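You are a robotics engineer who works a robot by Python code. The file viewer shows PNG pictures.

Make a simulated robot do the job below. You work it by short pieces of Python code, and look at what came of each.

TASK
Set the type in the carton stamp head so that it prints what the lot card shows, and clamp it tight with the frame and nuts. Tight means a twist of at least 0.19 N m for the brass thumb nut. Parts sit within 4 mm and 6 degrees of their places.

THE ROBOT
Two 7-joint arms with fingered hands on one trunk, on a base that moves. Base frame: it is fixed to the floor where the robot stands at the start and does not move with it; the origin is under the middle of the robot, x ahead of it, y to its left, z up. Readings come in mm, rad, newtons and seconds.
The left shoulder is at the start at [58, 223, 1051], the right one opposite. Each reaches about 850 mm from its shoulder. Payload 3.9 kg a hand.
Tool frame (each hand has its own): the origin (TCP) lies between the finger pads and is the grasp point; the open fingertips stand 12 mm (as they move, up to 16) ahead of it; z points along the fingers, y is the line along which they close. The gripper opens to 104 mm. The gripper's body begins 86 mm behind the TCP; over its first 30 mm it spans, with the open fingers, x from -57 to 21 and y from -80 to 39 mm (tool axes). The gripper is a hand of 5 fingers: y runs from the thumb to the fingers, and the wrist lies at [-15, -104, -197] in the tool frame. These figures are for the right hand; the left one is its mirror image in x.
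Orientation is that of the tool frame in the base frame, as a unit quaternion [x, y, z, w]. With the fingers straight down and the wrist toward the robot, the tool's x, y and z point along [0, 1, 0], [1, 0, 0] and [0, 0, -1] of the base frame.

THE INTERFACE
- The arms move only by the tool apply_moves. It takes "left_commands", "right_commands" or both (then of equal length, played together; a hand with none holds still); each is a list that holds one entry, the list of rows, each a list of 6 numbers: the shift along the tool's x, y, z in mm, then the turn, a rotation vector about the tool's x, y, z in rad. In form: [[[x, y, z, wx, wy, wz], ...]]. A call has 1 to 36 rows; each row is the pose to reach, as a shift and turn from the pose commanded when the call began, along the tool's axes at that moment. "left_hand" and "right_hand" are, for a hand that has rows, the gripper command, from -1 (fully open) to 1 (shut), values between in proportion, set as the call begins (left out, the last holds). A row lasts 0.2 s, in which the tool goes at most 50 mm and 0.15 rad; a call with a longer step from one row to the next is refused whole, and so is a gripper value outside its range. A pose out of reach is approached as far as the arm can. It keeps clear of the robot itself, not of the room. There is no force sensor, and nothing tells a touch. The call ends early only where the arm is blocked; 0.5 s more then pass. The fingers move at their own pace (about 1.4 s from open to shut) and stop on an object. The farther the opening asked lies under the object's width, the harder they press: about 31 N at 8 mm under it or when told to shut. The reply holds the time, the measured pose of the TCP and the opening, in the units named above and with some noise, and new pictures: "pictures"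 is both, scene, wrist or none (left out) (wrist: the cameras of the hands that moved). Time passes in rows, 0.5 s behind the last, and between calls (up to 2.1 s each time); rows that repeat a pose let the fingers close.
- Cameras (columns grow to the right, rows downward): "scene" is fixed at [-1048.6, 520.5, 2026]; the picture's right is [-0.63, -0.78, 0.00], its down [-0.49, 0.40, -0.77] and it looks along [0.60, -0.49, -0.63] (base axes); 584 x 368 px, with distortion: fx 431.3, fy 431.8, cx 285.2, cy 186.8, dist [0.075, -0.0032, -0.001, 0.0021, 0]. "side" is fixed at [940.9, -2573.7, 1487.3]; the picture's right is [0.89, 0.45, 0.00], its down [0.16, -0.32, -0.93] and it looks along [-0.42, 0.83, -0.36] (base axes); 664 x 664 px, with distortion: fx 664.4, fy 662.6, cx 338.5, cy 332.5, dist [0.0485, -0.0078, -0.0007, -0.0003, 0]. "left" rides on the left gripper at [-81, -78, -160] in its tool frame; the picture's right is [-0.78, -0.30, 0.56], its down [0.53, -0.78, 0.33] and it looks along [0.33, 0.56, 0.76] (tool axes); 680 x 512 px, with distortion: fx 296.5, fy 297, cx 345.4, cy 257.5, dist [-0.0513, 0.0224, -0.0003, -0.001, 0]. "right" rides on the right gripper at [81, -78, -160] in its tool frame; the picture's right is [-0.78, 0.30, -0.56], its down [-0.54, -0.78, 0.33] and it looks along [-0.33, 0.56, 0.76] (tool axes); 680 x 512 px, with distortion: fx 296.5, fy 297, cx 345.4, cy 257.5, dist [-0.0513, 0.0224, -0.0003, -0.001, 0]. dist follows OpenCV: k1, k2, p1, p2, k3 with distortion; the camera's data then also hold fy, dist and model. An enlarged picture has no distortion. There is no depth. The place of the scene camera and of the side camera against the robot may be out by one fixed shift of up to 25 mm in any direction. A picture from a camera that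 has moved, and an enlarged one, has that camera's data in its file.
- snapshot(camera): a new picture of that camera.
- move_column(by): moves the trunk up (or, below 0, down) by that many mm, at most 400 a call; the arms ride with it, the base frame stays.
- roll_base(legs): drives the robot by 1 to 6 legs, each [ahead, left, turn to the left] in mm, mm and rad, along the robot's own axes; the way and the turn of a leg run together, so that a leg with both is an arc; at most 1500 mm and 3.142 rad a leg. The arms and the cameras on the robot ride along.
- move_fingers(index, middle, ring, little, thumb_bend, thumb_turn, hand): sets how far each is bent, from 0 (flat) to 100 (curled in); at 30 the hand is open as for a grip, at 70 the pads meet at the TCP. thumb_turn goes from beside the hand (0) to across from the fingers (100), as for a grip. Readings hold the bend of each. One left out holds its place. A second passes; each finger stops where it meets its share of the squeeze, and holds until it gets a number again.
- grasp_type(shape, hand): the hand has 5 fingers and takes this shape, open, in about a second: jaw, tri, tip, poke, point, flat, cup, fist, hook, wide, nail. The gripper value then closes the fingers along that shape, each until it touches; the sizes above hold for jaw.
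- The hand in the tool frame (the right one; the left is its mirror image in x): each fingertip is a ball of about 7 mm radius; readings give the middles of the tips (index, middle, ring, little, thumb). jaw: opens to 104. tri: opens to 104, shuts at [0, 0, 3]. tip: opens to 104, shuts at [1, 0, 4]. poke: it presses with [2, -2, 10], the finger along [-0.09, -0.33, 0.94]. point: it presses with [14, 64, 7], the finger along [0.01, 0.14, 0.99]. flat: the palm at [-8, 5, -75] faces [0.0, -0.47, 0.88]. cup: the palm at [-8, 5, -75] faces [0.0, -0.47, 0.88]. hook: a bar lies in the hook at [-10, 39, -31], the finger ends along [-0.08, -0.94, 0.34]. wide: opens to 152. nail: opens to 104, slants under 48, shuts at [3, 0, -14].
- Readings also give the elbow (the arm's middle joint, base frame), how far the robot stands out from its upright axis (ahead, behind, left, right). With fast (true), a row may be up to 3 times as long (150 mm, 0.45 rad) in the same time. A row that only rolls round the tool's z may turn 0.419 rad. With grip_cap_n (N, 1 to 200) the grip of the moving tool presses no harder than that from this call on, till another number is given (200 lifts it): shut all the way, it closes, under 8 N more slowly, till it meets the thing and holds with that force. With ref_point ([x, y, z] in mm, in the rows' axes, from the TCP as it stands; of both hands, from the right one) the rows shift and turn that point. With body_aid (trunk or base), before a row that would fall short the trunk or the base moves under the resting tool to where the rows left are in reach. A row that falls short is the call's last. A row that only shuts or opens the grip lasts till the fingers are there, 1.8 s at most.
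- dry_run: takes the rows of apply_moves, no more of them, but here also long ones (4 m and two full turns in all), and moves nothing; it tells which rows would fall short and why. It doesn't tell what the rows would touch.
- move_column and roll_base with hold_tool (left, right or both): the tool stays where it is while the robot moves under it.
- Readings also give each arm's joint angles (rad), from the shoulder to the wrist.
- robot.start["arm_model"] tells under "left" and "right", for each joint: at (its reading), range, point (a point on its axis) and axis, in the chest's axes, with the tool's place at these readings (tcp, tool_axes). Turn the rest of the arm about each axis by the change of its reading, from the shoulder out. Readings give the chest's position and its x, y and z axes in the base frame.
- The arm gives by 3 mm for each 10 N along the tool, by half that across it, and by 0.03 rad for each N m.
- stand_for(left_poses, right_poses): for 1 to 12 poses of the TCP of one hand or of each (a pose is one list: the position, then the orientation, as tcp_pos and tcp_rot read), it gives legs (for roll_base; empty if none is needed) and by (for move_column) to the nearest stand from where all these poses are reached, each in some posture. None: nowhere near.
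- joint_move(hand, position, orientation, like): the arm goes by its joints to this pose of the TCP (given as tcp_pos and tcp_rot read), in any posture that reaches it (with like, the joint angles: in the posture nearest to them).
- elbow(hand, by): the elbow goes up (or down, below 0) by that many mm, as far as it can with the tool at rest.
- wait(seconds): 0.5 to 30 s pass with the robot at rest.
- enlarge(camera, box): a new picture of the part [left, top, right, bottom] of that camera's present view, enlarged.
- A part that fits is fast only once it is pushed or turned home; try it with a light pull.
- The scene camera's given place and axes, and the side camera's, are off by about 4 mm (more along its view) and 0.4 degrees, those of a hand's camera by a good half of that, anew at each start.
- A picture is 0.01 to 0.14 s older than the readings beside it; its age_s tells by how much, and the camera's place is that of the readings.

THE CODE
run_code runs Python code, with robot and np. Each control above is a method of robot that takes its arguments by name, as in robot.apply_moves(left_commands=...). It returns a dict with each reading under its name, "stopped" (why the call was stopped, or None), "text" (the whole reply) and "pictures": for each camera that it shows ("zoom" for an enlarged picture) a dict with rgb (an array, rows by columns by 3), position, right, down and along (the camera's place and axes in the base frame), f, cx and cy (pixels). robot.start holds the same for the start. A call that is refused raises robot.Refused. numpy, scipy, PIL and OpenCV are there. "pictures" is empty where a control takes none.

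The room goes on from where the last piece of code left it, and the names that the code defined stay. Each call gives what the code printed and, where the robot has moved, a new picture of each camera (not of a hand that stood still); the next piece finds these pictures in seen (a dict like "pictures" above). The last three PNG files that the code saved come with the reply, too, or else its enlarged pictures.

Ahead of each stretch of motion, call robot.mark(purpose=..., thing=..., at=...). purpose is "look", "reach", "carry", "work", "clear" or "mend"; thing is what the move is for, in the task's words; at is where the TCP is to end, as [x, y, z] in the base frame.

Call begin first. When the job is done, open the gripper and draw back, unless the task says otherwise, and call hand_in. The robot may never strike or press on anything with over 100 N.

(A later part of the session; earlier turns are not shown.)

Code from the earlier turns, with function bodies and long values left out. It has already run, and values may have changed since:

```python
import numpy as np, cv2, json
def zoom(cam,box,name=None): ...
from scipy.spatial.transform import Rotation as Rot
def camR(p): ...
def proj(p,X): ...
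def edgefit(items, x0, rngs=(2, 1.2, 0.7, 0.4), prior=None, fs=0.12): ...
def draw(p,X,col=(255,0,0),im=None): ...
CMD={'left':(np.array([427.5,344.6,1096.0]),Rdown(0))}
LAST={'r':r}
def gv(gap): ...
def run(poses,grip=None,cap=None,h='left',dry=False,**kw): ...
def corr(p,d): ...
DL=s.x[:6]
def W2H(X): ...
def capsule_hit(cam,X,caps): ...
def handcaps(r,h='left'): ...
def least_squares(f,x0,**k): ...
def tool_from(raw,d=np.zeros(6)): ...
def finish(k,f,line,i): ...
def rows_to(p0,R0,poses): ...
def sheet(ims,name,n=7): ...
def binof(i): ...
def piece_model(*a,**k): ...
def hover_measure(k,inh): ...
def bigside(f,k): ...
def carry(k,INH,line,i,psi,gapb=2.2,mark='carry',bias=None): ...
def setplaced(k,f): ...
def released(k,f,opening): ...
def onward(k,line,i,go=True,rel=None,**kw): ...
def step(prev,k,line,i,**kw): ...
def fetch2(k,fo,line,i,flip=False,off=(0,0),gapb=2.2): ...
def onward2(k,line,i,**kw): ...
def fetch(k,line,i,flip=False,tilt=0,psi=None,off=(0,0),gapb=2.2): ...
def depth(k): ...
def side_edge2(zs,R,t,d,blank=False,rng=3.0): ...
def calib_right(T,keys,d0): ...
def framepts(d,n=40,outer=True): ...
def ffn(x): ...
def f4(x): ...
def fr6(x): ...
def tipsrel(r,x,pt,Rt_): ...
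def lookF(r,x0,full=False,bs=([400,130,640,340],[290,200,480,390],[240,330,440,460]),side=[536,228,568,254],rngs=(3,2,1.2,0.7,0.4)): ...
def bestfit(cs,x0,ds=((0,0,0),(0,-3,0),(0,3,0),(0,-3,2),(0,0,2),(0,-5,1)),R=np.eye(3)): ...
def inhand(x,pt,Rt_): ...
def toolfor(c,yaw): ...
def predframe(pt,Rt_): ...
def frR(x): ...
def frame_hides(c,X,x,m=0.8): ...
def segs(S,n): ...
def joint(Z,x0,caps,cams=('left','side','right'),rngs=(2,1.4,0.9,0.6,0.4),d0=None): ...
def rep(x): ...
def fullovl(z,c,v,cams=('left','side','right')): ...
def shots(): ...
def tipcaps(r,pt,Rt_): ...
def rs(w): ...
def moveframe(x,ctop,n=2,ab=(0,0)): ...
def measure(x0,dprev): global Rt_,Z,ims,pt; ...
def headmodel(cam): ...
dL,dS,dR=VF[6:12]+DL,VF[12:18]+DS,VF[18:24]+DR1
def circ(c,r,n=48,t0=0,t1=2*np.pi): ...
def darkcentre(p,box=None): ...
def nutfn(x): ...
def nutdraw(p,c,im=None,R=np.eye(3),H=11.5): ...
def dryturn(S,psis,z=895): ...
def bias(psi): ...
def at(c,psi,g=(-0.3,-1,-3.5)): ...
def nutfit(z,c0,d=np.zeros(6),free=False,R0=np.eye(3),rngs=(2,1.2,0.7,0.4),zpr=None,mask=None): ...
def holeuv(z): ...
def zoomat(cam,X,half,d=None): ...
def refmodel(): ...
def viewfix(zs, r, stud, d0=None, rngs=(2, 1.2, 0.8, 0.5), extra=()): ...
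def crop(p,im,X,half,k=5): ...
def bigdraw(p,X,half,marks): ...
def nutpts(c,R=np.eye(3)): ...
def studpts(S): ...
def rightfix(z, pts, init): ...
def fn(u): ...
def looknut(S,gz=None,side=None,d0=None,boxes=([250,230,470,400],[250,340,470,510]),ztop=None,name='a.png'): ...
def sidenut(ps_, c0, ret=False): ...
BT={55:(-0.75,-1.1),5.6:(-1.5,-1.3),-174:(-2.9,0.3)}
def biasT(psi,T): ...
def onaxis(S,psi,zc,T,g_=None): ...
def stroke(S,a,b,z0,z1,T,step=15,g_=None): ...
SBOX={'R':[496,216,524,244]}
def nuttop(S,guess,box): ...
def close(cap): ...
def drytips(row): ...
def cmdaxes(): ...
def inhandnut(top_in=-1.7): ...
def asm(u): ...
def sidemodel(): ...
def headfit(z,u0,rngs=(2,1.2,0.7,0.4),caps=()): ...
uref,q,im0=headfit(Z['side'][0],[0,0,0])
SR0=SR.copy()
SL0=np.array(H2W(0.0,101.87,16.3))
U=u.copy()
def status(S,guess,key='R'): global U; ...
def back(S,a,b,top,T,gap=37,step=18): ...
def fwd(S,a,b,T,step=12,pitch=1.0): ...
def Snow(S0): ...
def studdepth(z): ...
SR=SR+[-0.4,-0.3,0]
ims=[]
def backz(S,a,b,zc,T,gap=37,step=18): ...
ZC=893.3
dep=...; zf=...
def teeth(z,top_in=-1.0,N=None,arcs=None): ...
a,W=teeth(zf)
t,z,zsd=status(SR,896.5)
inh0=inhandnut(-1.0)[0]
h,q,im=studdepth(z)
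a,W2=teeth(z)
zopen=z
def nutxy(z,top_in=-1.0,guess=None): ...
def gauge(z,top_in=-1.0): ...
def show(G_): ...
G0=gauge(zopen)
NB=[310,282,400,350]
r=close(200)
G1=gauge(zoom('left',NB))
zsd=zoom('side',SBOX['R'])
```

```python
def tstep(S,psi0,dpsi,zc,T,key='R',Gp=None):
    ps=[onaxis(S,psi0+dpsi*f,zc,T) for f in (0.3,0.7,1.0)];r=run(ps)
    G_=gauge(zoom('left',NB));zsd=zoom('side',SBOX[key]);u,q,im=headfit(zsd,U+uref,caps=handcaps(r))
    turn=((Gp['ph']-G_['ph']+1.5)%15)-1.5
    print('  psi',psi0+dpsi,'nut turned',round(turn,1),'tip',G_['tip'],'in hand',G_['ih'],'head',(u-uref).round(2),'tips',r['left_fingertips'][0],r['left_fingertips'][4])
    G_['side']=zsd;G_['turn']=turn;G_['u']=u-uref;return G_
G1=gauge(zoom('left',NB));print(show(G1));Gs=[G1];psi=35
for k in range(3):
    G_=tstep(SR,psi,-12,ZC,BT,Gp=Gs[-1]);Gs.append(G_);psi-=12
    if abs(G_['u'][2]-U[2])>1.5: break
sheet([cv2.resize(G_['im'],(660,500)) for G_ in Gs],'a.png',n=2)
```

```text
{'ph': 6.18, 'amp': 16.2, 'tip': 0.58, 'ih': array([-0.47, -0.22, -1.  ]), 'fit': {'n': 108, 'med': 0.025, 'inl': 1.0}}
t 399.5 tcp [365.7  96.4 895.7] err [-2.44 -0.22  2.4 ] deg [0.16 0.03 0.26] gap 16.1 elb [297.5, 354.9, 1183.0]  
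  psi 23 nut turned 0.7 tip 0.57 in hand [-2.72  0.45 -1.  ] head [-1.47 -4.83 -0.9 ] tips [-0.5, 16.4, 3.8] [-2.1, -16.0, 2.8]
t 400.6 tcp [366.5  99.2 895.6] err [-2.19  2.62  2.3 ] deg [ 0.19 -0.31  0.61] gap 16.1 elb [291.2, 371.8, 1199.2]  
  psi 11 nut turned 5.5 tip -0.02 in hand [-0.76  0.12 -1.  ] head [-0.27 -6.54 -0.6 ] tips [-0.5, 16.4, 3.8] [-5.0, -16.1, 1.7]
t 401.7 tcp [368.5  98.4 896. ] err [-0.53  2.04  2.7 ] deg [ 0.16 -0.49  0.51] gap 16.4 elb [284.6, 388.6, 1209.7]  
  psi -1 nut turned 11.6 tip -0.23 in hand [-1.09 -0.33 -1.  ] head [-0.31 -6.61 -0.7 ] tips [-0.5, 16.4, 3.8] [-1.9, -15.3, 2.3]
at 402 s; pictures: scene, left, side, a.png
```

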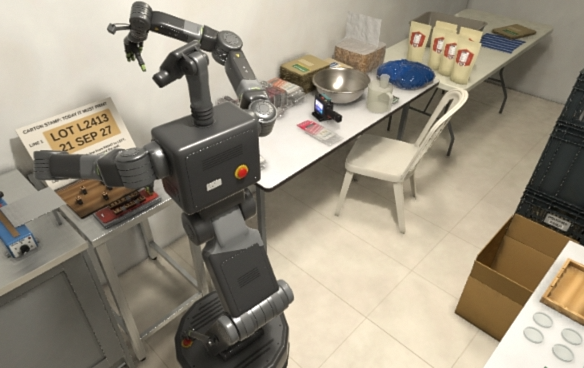

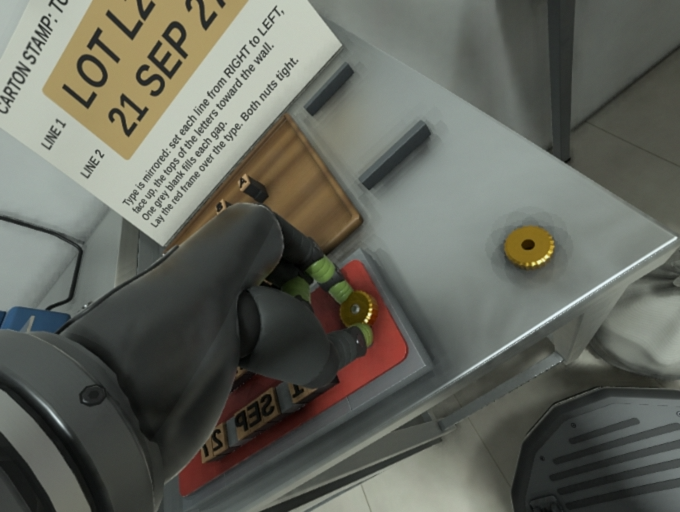

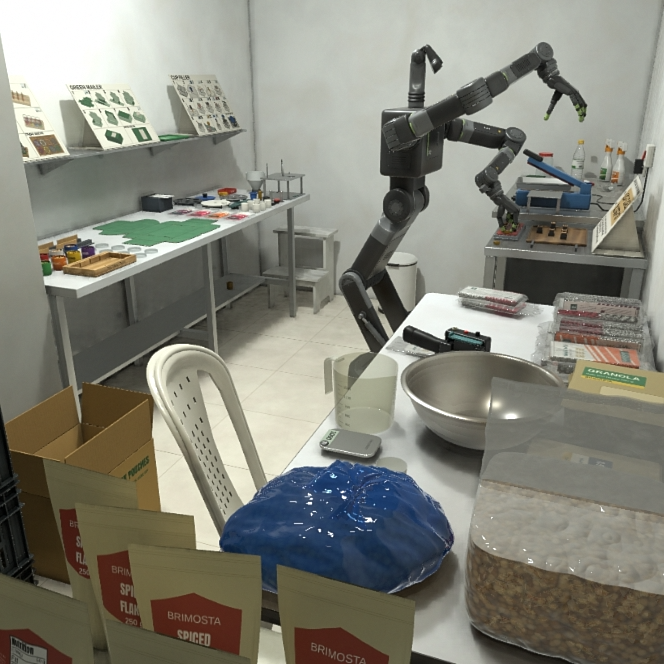

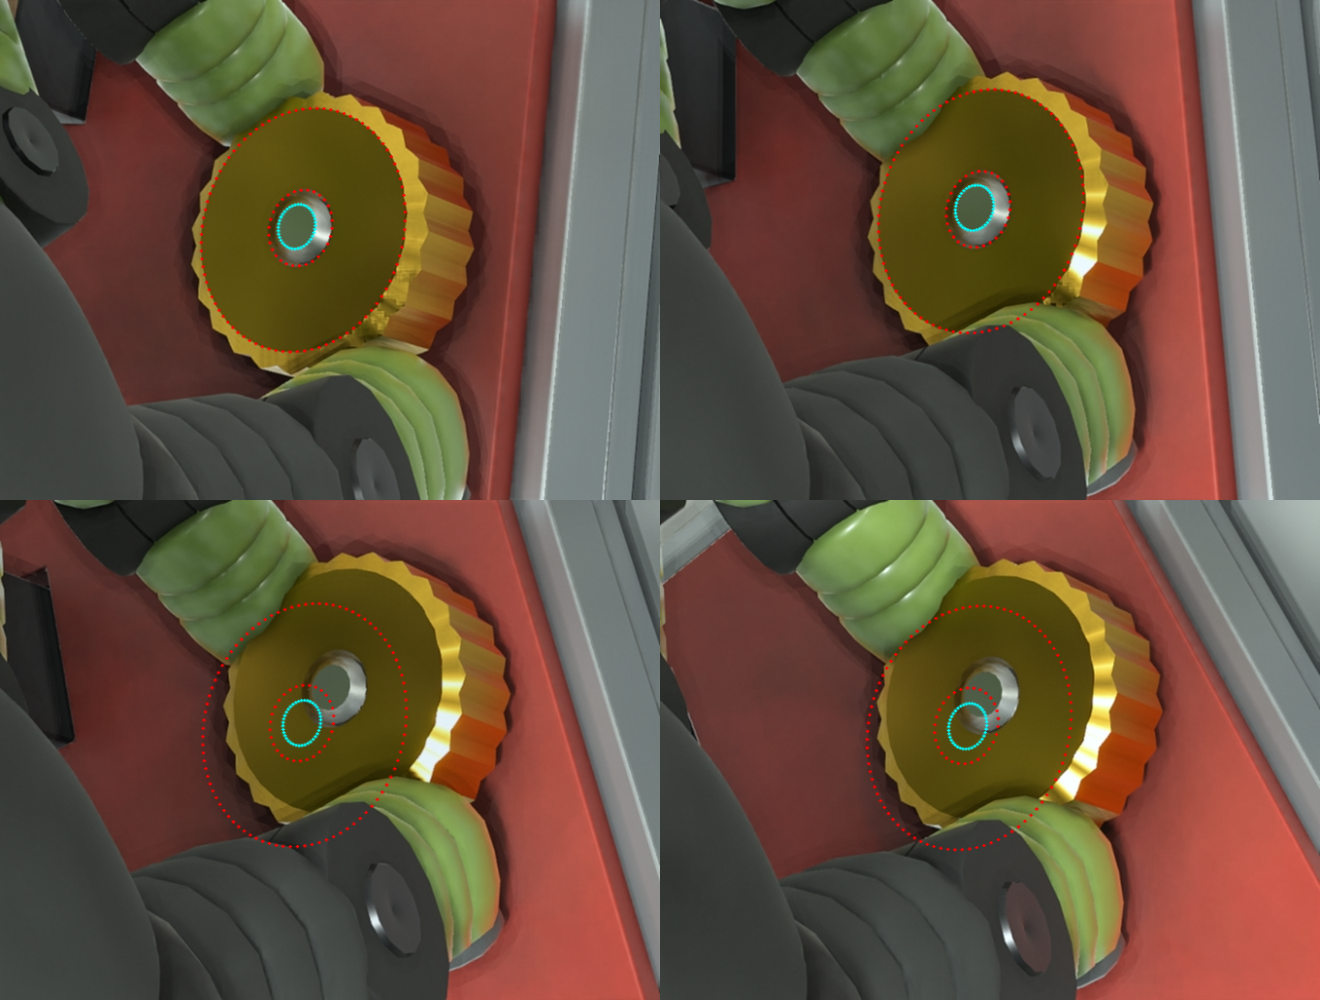

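```python
def nutxy(z,top_in=-1.0,guess=None):
    p=corr(z,DL);pt,Rt_=tool_from(z);c0=pt+Rt_@np.r_[-1.5,0,top_in];best=None
    def fn(u):
        A,B=circ([u[0],u[1],c0[2]],10.69,90),circ([u[0],u[1],c0[2]],3.34,30);return np.r_[A[0],B[0]],np.r_[A[1],B[1]]
    # coarse: edge strength along the two circles over a grid of places
    f=np.sqrt(z['rgb'].astype(np.float32)*255);f=cv2.GaussianBlur(f,(0,0),2);gm=np.sqrt(cv2.Sobel(f,cv2.CV_32F,1,0)**2+cv2.Sobel(f,cv2.CV_32F,0,1)**2).sum(2);gm=np.minimum(gm,60)
    C=[]
    for dx in np.arange(-7,7.1,0.35):
        for dy in np.arange(-7,7.1,0.35):
            uv=proj(p,fn(c0[:2]+[dx,dy])[0]).round().astype(int);C.append((gm[uv[:,1].clip(0,512),uv[:,0].clip(0,679)].mean(),dx,dy))
    C.sort(reverse=True)
    for _,dx,dy in C[:5]:
        u,q=edgefit([(p,fn)],c0[:2]+[dx,dy],rngs=(0.6,0.35),fs=0.06);s=q['n']*q['inl']/(0.05+q['med'])
        if best is None or s>best[0]: best=(s,u,q)
    x=np.r_[best[1],c0[2]];return x,p,(x-pt)@Rt_,draw(p,fn(best[1])[0]),best[2]
zn_=zoom('left',NB);out=[]
for G_,ps_k in zip(Gs,(35,23,11,-1)):
    zz=dict(zn_);im=G_['im'].copy();m=(((im[...,0]>150)&(im[...,1]<60)&(im[...,2]<40))|((im[...,0]<70)&(im[...,2]>150))).astype(np.uint8);zz['rgb']=cv2.inpaint(im,cv2.dilate(m,np.ones((4,4))),3,cv2.INPAINT_TELEA)
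    H_=gauge(zz);out.append(H_['im']);print(ps_k,round((H_['ph']+ps_k+1)%15,1),show(H_))
Gn=gauge(zn_);print(show(Gn))
sheet([cv2.resize(i,(660,500)) for i in out[2:]+[Gn['im']]]+[bigdraw(corr(Gs[-1]['side'],dS),SR,110,[])[60:560]],'a.png',n=2)
```

```text
35 6.4 {'ph': 0.36, 'amp': 16.3, 'tip': 0.6, 'ih': array([-0.49, -0.29, -1.  ]), 'fit': {'n': 109, 'med': 0.025, 'inl': 1.0}}
23 5.3 {'ph': 11.29, 'amp': 16.7, 'tip': 0.66, 'ih': array([-2.76,  0.34, -1.  ]), 'fit': {'n': 104, 'med': 0.025, 'inl': 0.98}}
11 3.4 {'ph': 6.38, 'amp': 13.1, 'tip': 0.61, 'ih': array([-4.91,  1.35, -1.  ]), 'fit': {'n': 97, 'med': 0.078, 'inl': 0.95}}
-1 2.2 {'ph': 2.17, 'amp': 14.5, 'tip': 0.63, 'ih': array([-3.98,  1.14, -1.  ]), 'fit': {'n': 97, 'med': 0.068, 'inl': 0.95}}
{'ph': 2.28, 'amp': 14.8, 'tip': 0.66, 'ih': array([-3.97,  1.12, -1.  ]), 'fit': {'n': 93, 'med': 0.07, 'inl': 0.97}}
at 402 s; pictures: a.png
```

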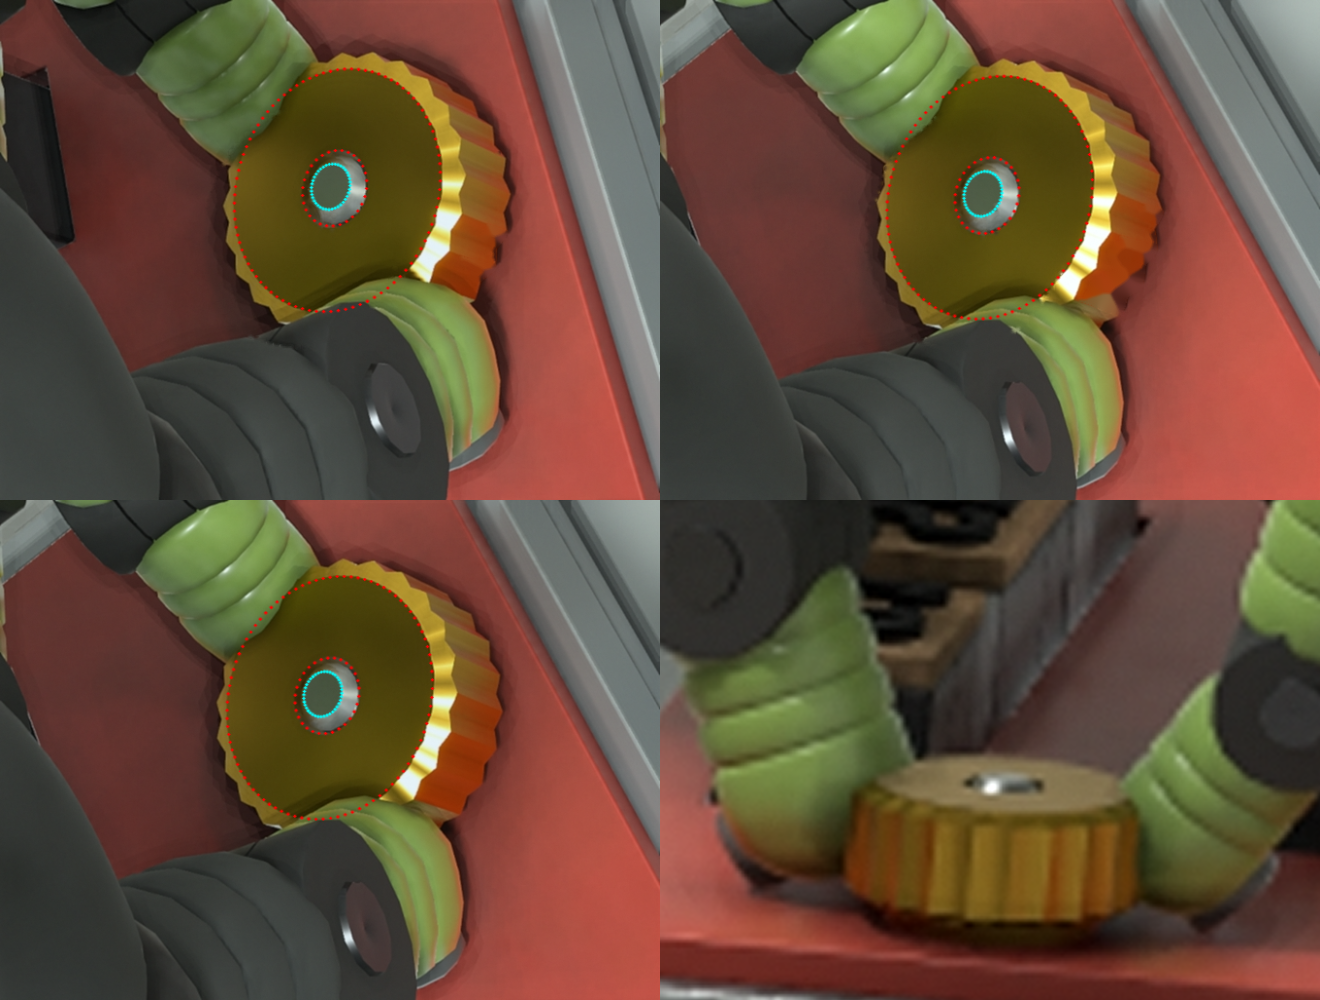

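```python
BOX=[[10,0,250,180],[250,20,470,190],[440,170,680,350],[480,0,680,150],[440,340,680,512],[250,380,450,512]]
def views(): return [zoom('left',b) for b in BOX]
A_=views();A2_=views()
p0,R0=CMD['left'];r=run([(p0,R0)]*2,grip=gv(37));B_=views()
def depthof(p,uv):
    d=np.c_[(uv[:,0]-p['cx'])/p['f'],(uv[:,1]-p['cy'])/p['f'],np.ones(len(uv))]@camR(p).T;c=p['position']
    t=np.where(d[:,2]<-1e-3,(865-c[2])/np.minimum(d[:,2],-1e-3),1e9);X=c+d*t[:,None]
    on=(X[:,0]>295)&(X[:,0]<700)&(X[:,1]>-45)&(X[:,1]<400)
    card=(X[:,0]>=700)&(X[:,1]>-30)&(X[:,1]<400)&(d[:,0]>0)
    tf=np.where(d[:,2]<-1e-3,(0-c[2])/np.minimum(d[:,2],-1e-3),2000);tw=np.where(d[:,0]>1e-3,(900-c[0])/np.maximum(d[:,0],1e-3),1e9)
    t2=np.where(on,t,np.where(card,(740-c[0])/np.maximum(d[:,0],1e-3),np.minimum(np.minimum(tf,tw),1500)))
    return c+d*t2[:,None],on,card
def spring(A,B,mask=None):
    O=[];ims=[]
    for a,b in zip(A,B):
        p=corr(a,DL);ga,gb=[cv2.GaussianBlur(cv2.cvtColor(x['rgb'],cv2.COLOR_RGB2GRAY),(0,0),1.0) for x in(a,b)]
        pts=cv2.goodFeaturesToTrack(ga,120,0.04,14,blockSize=9)
        if pts is None: continue
        q,st,er=cv2.calcOpticalFlowPyrLK(ga,gb,pts,None,winSize=(25,25),maxLevel=3);q2,st2,_=cv2.calcOpticalFlowPyrLK(gb,ga,q,None,winSize=(25,25),maxLevel=3)
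        k=(st[:,0]>0)&(np.linalg.norm(q2-pts,axis=2)[:,0]<0.3);pts,q=pts[k,0],q[k,0];X,on,card=depthof(p,pts)
        k=~capsule_hit(p['position'],X,handcaps(LAST['r']))&(np.abs(W2H(X)[:,0])>60)|~on
        k&=~capsule_hit(p['position'],X,handcaps(LAST['r']))
        O.append((p,X[k],q[k]))
        im=a['rgb'].copy()
        for u,w in zip(pts[k],q[k]): cv2.line(im,tuple(u.astype(int)),tuple((u+(w-u)*4).astype(int)),(255,0,0),1)
        ims.append(cv2.resize(im,(450,340)))
    pt,_=tool_from(A[0])
    def res(v):
        R=Rot.from_rotvec(np.radians(v[3:])).as_matrix()
        return np.concatenate([((proj(p,(X-pt-v[:3])@R+pt)-q)/p['f']*1000).ravel() for p,X,q in O])
    s=least_squares(res,np.zeros(6),loss='cauchy',f_scale=0.25)
    return s.x,len(s.fun)//2,round(float(np.median(np.abs(s.fun))),3),ims
print('noise',spring(A_,A2_)[:3]);v_,n_,m_,ims=spring(A_,B_);print('spring back: mm, deg',v_,n_,m_,'twist N m',-np.radians(v_[5])/0.03)
Gn=gauge(zoom('left',NB));print(show(Gn))
sheet(ims,'a.png',n=3)
```

```text
t 403.5 tcp [369.9  94.8 896.7] err [ 0.87 -1.56  3.4 ] deg [-0.   -0.16 -0.13] gap 39.6 elb [284.6, 388.6, 1209.7]  
noise (array([ 0.  ,  0.01,  0.02,  0.  ,  0.  , -0.  ]), 199, 0.146)
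spring back: mm, deg [-0.3  -2.37 -0.08 -0.2   0.06 -0.5 ] 172 0.097 twist N m 0.293708563342581
{'ph': 3.47, 'amp': 16.2, 'tip': 0.67, 'ih': array([-1.5 ,  1.37, -0.99]), 'fit': {'n': 112, 'med': 0.059, 'inl': 1.0}}
at 403 s; pictures: scene, left, side, a.png
```

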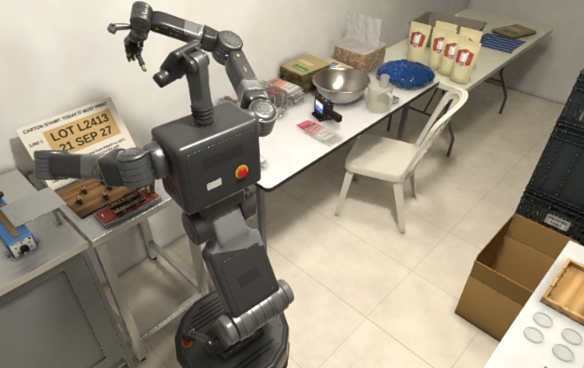

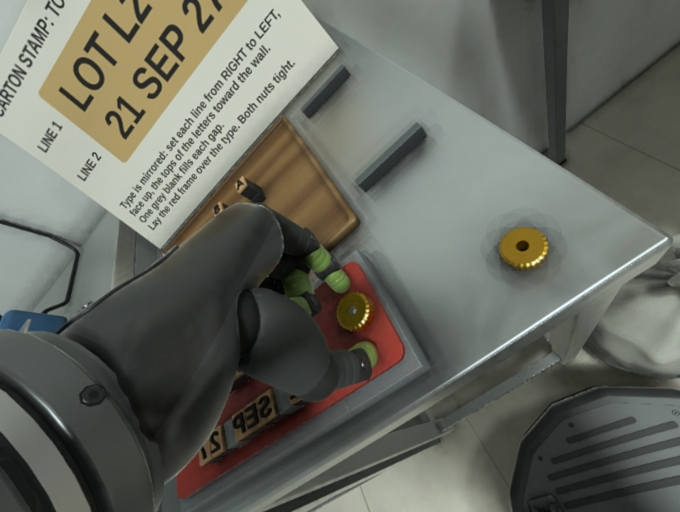

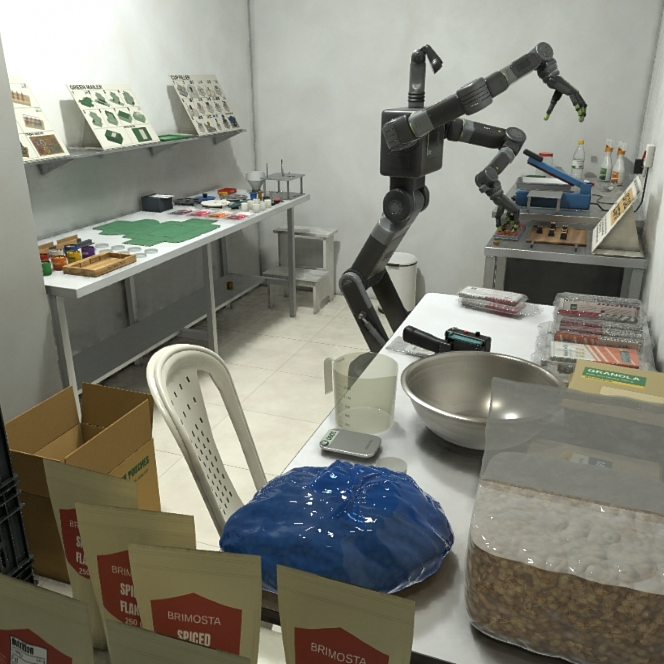

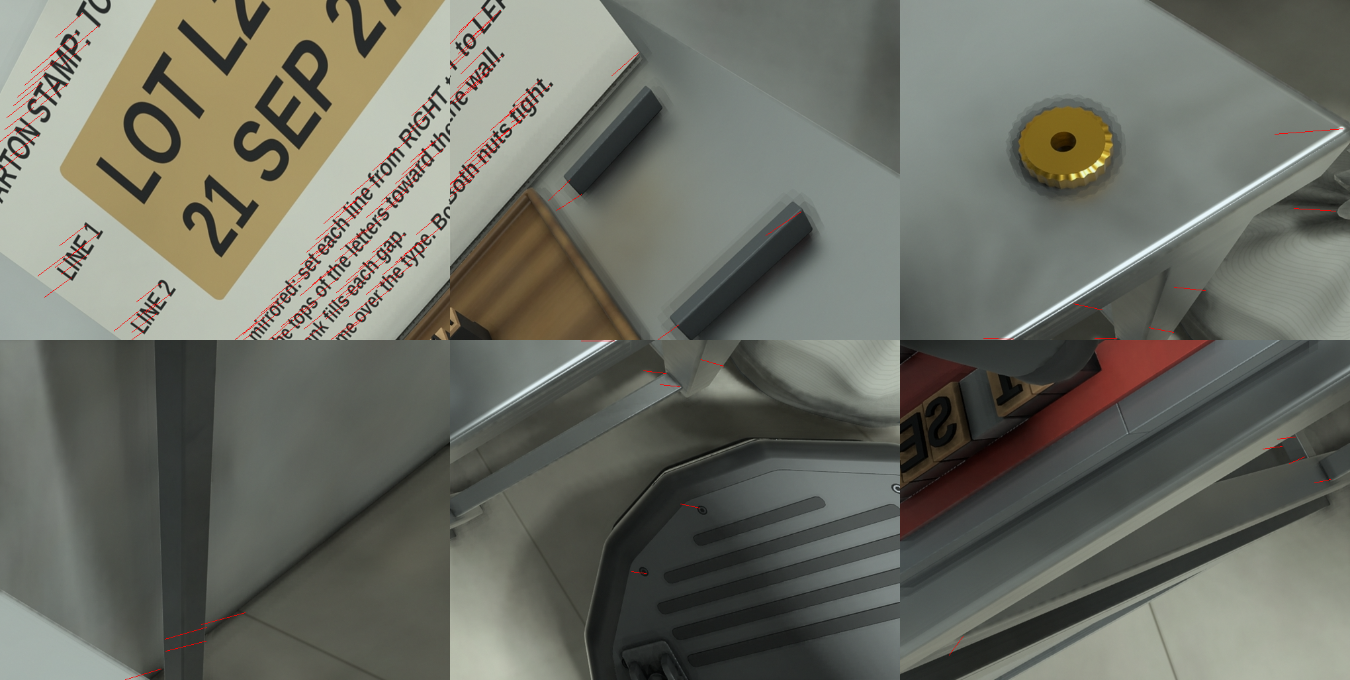

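```python
SR=SR+[1.9,-1.25,0];U=Gs[-1]['u'].copy();gt=np.array([0.0,-0.9,-1.7])
p0,R0=CMD['left'];r=run([onaxis(SR,-1,ZC,BT,gt)]);Gb=gauge(zoom('left',NB));print(show(Gb))
r=run([CMD['left']]*3,grip=1,cap=200);Gc=gauge(zoom('left',NB));print(show(Gc),r['left_fingertips'][0],r['left_fingertips'][4])
def tstep(S,psi0,dpsi,zc,T,key='R',Gp=None,g_=None):
    ps=[onaxis(S,psi0+dpsi*f,zc,T,g_) for f in (0.3,0.7,1.0)];r=run(ps)
    z=zoom('left',NB);G_=gauge(z);G_['z']=z;zsd=zoom('side',SBOX[key]);u,q,im=headfit(zsd,U+uref,caps=handcaps(r))
    print('  psi',psi0+dpsi,'phase',G_['ph'],'tip',G_['tip'],'in hand',G_['ih'],'head',(u-uref).round(2),'tips',r['left_fingertips'][0],r['left_fingertips'][4])
    G_['side']=zsd;G_['u']=u-uref;return G_
Gs=[Gc];psi=-1
for k in range(3):
    G_=tstep(SR,psi,-12,ZC,BT,Gp=Gs[-1],g_=gt);Gs.append(G_);psi-=12
    if abs(G_['u'][2]-U[2])>1.5: break
A_=views()
sheet([cv2.resize(G_['im'],(660,500)) for G_ in Gs],'a.png',n=2)
```

```text
t 404.1 tcp [370.6  93.5 895.6] err [-0.02 -0.92  2.3 ] deg [ 0.08 -0.08 -0.13] gap 37.0 elb [284.7, 388.8, 1207.8]  
{'ph': 3.42, 'amp': 16.2, 'tip': 0.62, 'ih': array([-0.48, -0.84, -1.  ]), 'fit': {'n': 111, 'med': 0.026, 'inl': 0.99}}
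t 406.3 tcp [369.9  94.1 897.1] err [-0.72 -0.32  3.8 ] deg [ 0.08 -0.08 -0.13] gap 16.2 elb [285.6, 386.9, 1211.0]  
{'ph': 3.71, 'amp': 16.4, 'tip': 0.67, 'ih': array([ 0.57, -0.41, -1.  ]), 'fit': {'n': 90, 'med': 0.056, 'inl': 0.93}} [-1.0, 16.1, 3.1] [0.1, -16.6, 3.2]
t 407.2 tcp [370.9  95.3 896.1] err [0.28 1.16 2.8 ] deg [ 0.05 -0.25  0.34] gap 16.2 elb [278.8, 405.0, 1224.7]  
  psi -13 phase 3.45 tip 0.67 in hand [-0.85 -0.24 -1.  ] head [-0.16 -6.82 -0.57] tips [-0.1, 16.3, 3.8] [-3.7, -16.0, 2.6]
t 408.3 tcp [371.3  95.8 895.5] err [0.71 1.92 2.2 ] deg [-0.01 -0.41  0.35] gap 16.4 elb [274.4, 412.5, 1237.0]  
  psi -25 phase 13.57 tip 0.58 in hand [-1.45  0.01 -1.  ] head [-0.25 -6.47 -0.61] tips [-0.1, 16.3, 3.8] [-5.8, -15.0, 2.3]
t 409.3 tcp [371.2  95.7 895.6] err [0.67 2.06 2.3 ] deg [ 0.1  -0.46  0.49] gap 16.1 elb [269.8, 423.0, 1254.8]  
  psi -37 phase 3.65 tip 0.69 in hand [-1.19  0.43 -1.  ] head [-0.16 -6.73 -0.57] tips [-0.1, 16.3, 3.8] [-4.7, -16.3, 3.1]
at 409 s; pictures: scene, left, side, a.png
```

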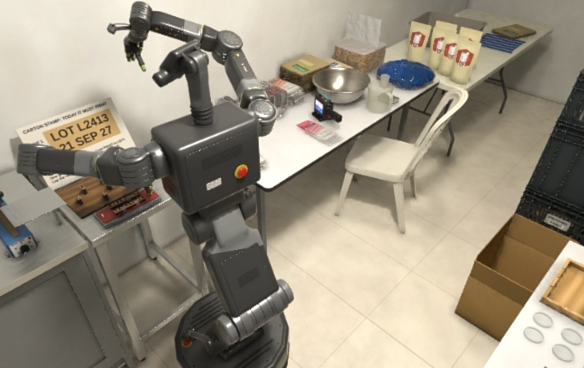

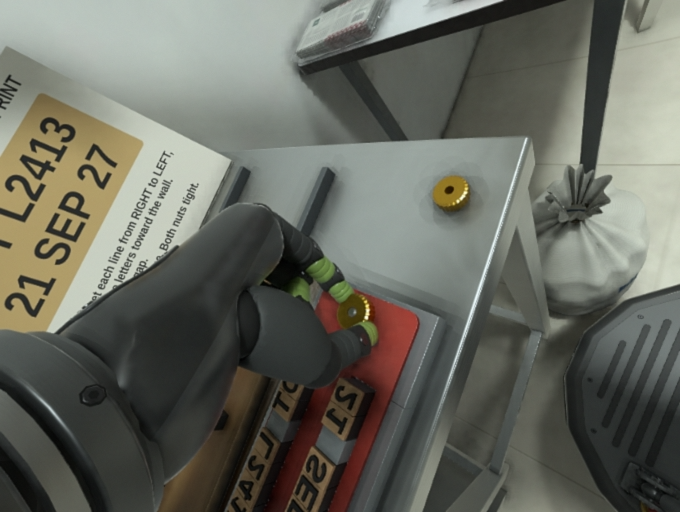

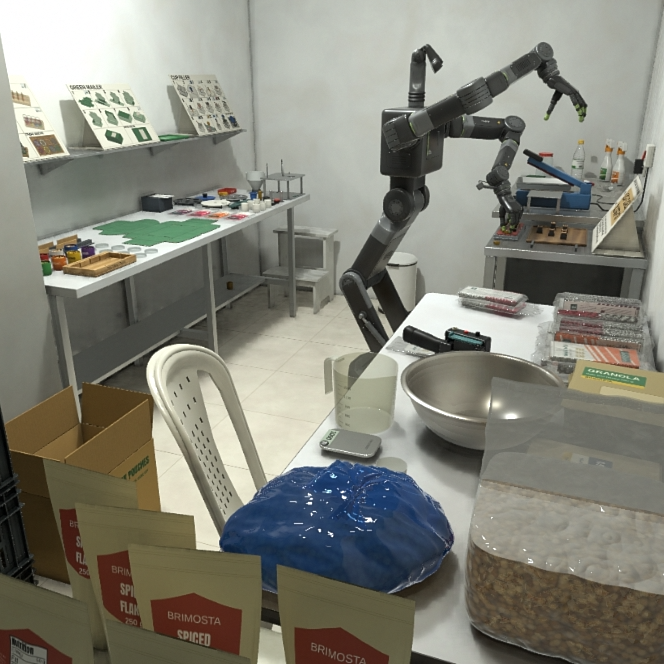

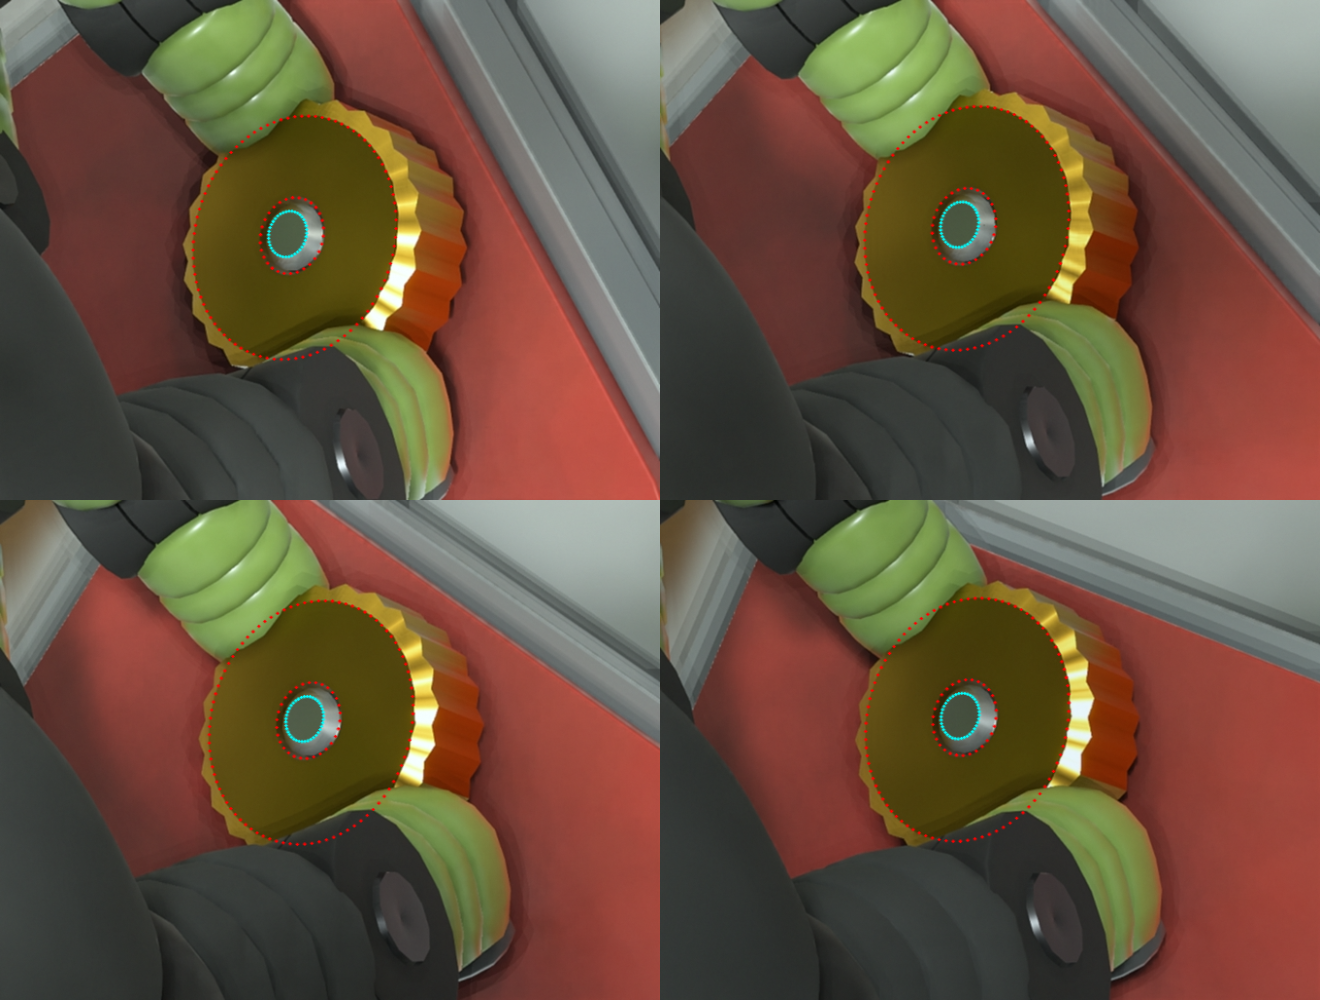

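```python
def release_measure():
    A_=views();p0,R0=CMD['left'];r=run([(p0,R0)],grip=gv(37));B_=views();v_,n_,m_,ims=spring(A_,B_)
    R=CMD['left'][1];print('  spring back in tool axes: mm',(v_[:3]@R).round(2),'deg',(v_[3:]@R).round(3),n_,m_,'twist',round(-np.radians(v_[5])/0.03,3))
    G_=gauge(zoom('left',NB));print('  ',show(G_));return v_,G_
v_,Go=release_measure()
ps=stroke(SR,-37,45,ZC,ZC,BT,step=18,g_=gt);print(run(ps,dry=True));r=run(ps)
Gb=gauge(zoom('left',NB));print(show(Gb))
```

```text
t 410.9 tcp [369.7  93.3 896.2] err [-0.83 -0.34  2.9 ] deg [-0.1  -0.31  0.08] gap 39.3 elb [268.6, 424.5, 1252.3]  
  spring back in tool axes: mm [-1.96  0.18 -0.39] deg [ 0.08 -0.18  0.63] 128 0.207 twist 0.364
   {'ph': 4.46, 'amp': 18.1, 'tip': 0.7, 'ih': array([ 0.9 ,  0.01, -1.  ]), 'fit': {'n': 108, 'med': 0.053, 'inl': 0.99}}
every row is in reach
t 412.6 tcp [367.7  93.8 896.8] err [-1.54 -0.82  3.5 ] deg [-0.13 -0.32  0.23] gap 36.2 elb [297.7, 329.9, 1156.6]  
{'ph': 4.69, 'amp': 17.5, 'tip': 0.63, 'ih': array([-1.13, -0.76, -1.01]), 'fit': {'n': 104, 'med': 0.041, 'inl': 0.95}}
at 413 s; pictures: scene, left, side, 1334_zoom.png, 1335_zoom.png, 1338_zoom.png
```

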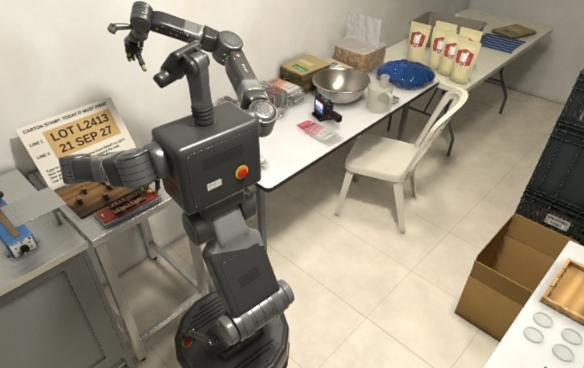

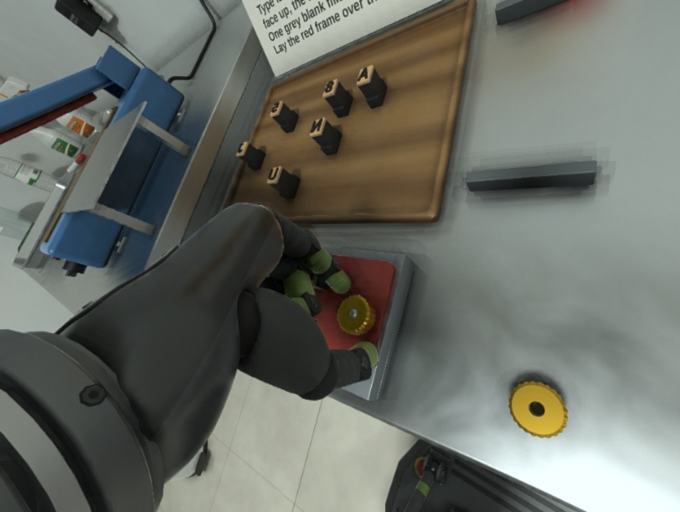

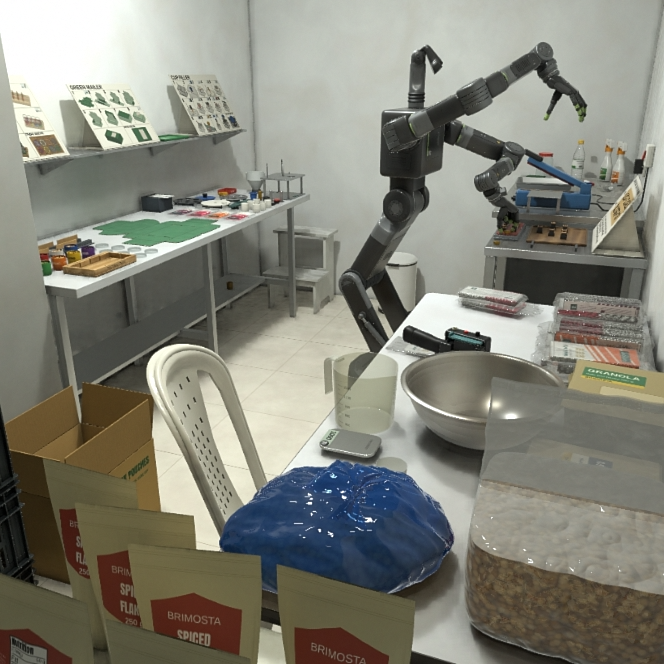

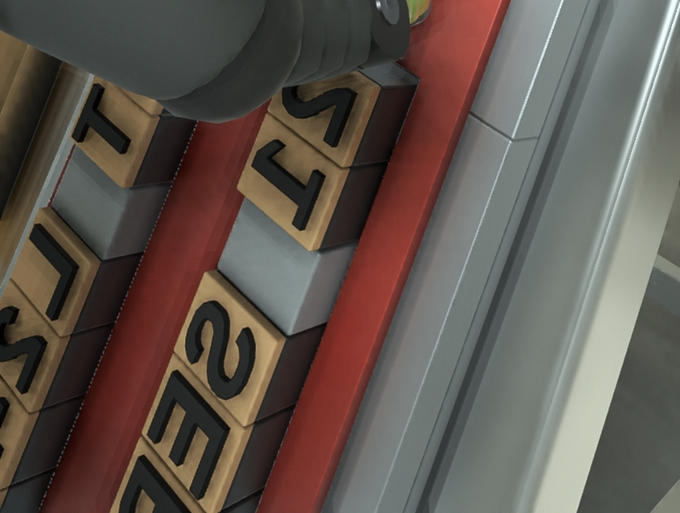

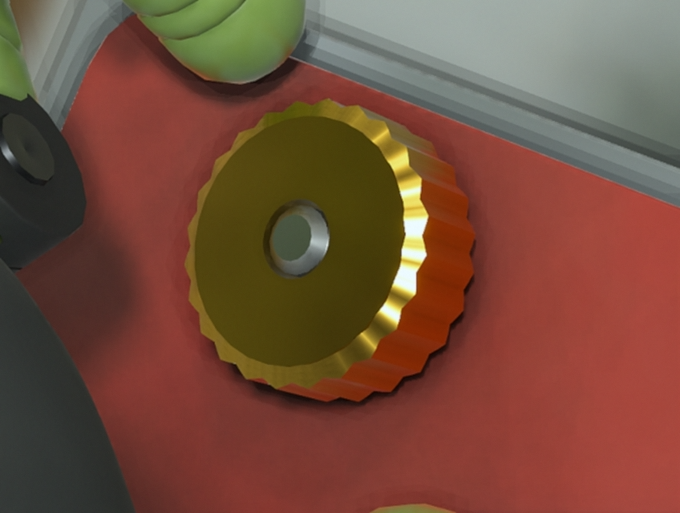

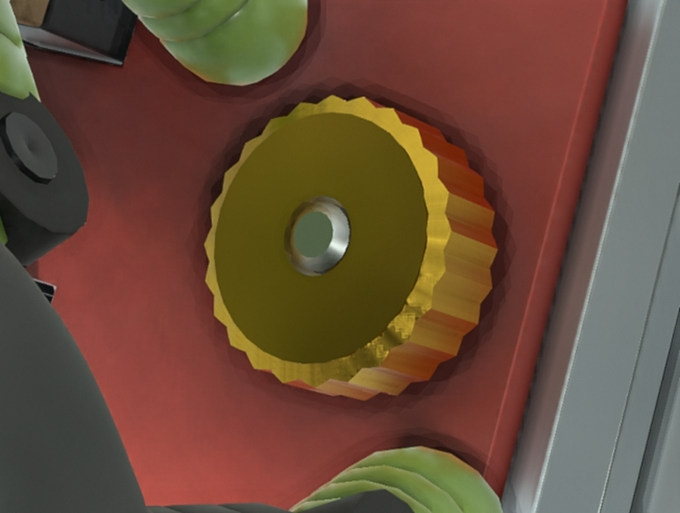

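```python
gt2=np.array([1.5,-0.7,-1.7])
r=run([onaxis(SR,45,ZC,BT,gt2)]);r=run([CMD['left']]*2,grip=1,cap=200);Gc=gauge(zoom('left',NB));print(show(Gc))
Gs=[Gc];psi=45
for k in range(4):
    G_=tstep(SR,psi,-12,ZC,BT,Gp=Gs[-1],g_=gt2);turn=(Gs[-1]['ph']-G_['ph']+1.5)%15-1.5;print('     turned',round(turn,1));Gs.append(G_);psi-=12
    if abs(G_['u'][2]-U[2])>1.5 or (k>=2 and turn<2.5): break
v_,Go=release_measure();U=Gs[-1]['u'].copy()
sheet([cv2.resize(G_['im'],(660,500)) for G_ in Gs[1:]],'a.png',n=2)
```

```text
t 413.0 tcp [369.5  93.5 896.4] err [-0.65  0.08  3.1 ] deg [ 0.02 -0.26  0.08] gap 36.1 elb [297.8, 324.7, 1158.1]  
t 414.8 tcp [369.6  93.4 896.5] err [-0.55 -0.02  3.2 ] deg [ 0.12 -0.3   0.08] gap 13.8 elb [297.8, 324.7, 1158.1]  
{'ph': 5.01, 'amp': 17.1, 'tip': 0.66, 'ih': array([ 0.35, -0.47, -1.01]), 'fit': {'n': 93, 'med': 0.044, 'inl': 0.97}}
t 415.7 tcp [367.9  92.9 895.1] err [-2.44 -0.36  1.8 ] deg [ 0.3  -0.16  0.38] gap 14.4 elb [296.2, 337.5, 1170.0]  
  psi 33 phase 4.36 tip 0.62 in hand [-0.84 -0.17 -1.  ] head [-0.14 -7.14 -0.58] tips [0.4, 16.0, 4.1] [-3.9, -16.8, 1.7]
     turned 0.6
t 416.8 tcp [368.6  94.8 896.2] err [-1.86  1.66  2.9 ] deg [ 0.35 -0.1   0.51] gap 14.4 elb [294.9, 353.1, 1183.3]  
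  psi 21 phase 1.56 tip 0.65 in hand [-1.94 -0.16 -1.  ] head [ 0.37 -7.61 -0.52] tips [0.4, 16.0, 4.1] [-5.4, -16.5, 1.9]
     turned 2.8
t 417.8 tcp [370.3  87.2 896.4] err [-0.23 -5.87  3.1 ] deg [-0.06 -0.25  0.33] gap 14.4 elb [294.0, 370.0, 1194.4]  
  psi 9 phase 11.6 tip 0.71 in hand [ 4.69 -0.21 -1.02] head [ 0.06 -6.76 -0.73] tips [0.4, 16.0, 4.1] [-2.0, -15.3, 2.2]
     turned 5.0
t 419.0 tcp [373.1  89.3 897.1] err [ 2.76 -3.58  3.8 ] deg [-0.1  -0.56 -0.24] gap 0.0 elb [286.5, 389.7, 1210.0]  
  psi -3 phase 5.7 tip 0.76 in hand [ 4.21  5.35 -0.95] head [-0.63  9.89 -1.76] tips [-3.2, -5.8, 1.2] [5.7, 5.6, -2.3]
     turned 5.9
t 420.8 tcp [370.2  92.7 896.3] err [-0.14 -0.18  3.  ] deg [ 0.16 -0.17  0.08] gap 37.5 elb [288.4, 391.8, 1209.7]  
  spring back in tool axes: mm [ 1.4  -2.36  2.09] deg [ 0.41  0.09 -0.45] 180 0.183 twist -0.26
   {'ph': 14.8, 'amp': 18.5, 'tip': -1.52, 'ih': array([ 2.66, -2.53, -1.  ]), 'fit': {'n': 41, 'med': 0.112, 'inl': 0.83}}
at 421 s; pictures: scene, left, side, a.png
```

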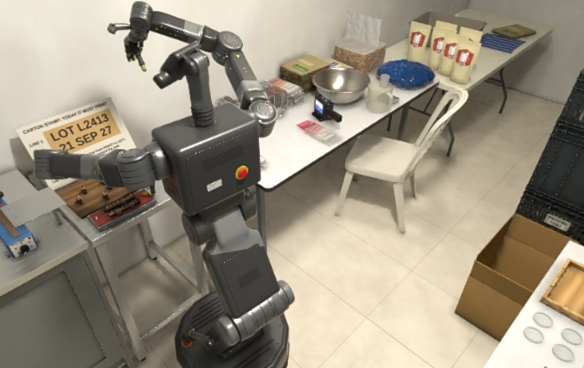

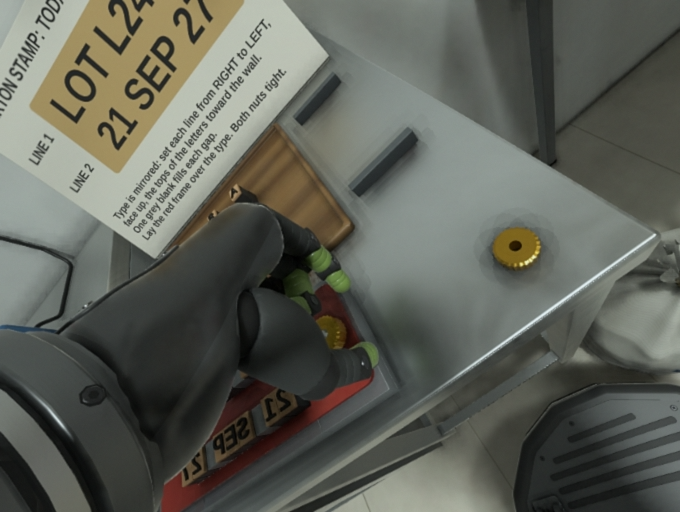

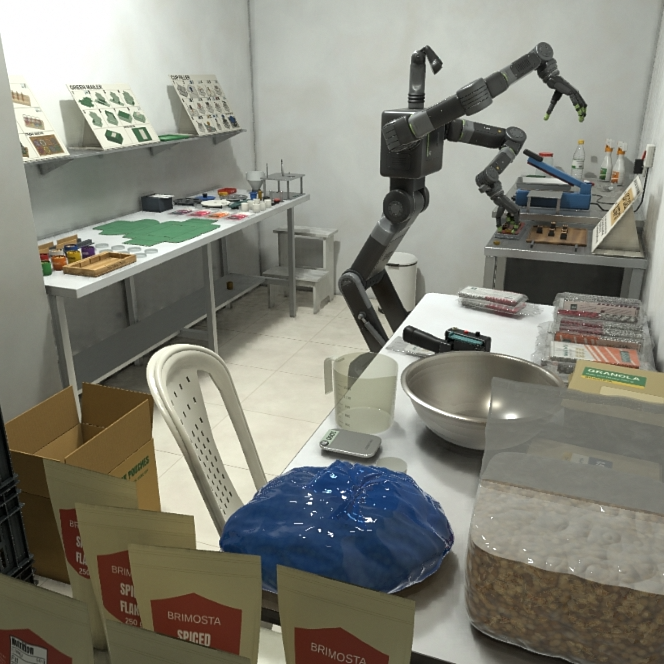

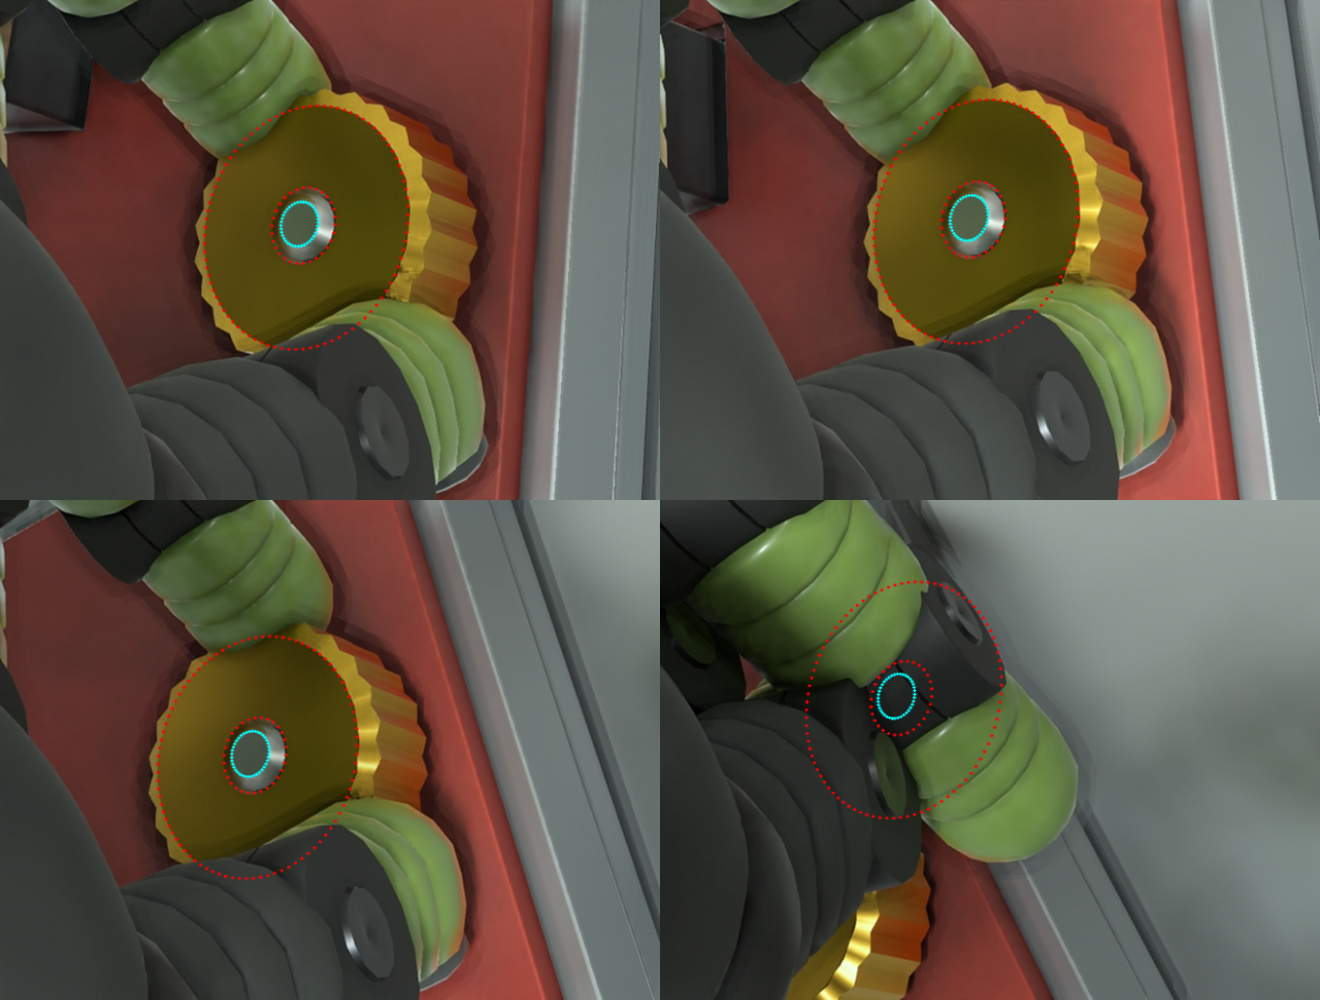

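```python
zsd=zoom('side',SBOX['R']);best=None
for u0 in ([-0.6,10,-1.8],[-1,7,-1],[-1,13,-1],[0,10,-0.5],[-2,10,-1.5]):
    u,q,im=headfit(zsd,u0,caps=handcaps(LAST['r']));print((u-uref).round(2),q)
    if best is None or q['n']*q['inl']>best[0]: best=(q['n']*q['inl'],u-uref,im)
U=best[1];print(U,asm(U)[0]([SR0,SL0]))
z=zoom('left',[270,270,410,380]);z2=zoom('left',[150,360,350,512]);zr=zoom('right',[0,380,150,500])
sheet([cv2.resize(i,(660,600)) for i in (best[2],z['rgb'],z2['rgb'],zr['rgb'])],'a.png',n=2)
```

```text
[-0.62 14.89 -1.17] {'n': 441, 'med': 0.069, 'inl': 0.72}
[-0.62 14.9  -1.17] {'n': 443, 'med': 0.069, 'inl': 0.72}
[-0.62 14.88 -1.17] {'n': 440, 'med': 0.068, 'inl': 0.71}
[-0.61 14.88 -1.15] {'n': 423, 'med': 0.063, 'inl': 0.74}
[-1.24 15.05 -1.98] {'n': 285, 'med': 0.181, 'inl': 0.55}
[-0.62 14.9  -1.17] [[366.63 114.54 897.2 ]
 [350.98 317.68 897.2 ]]
at 421 s; pictures: a.png
```

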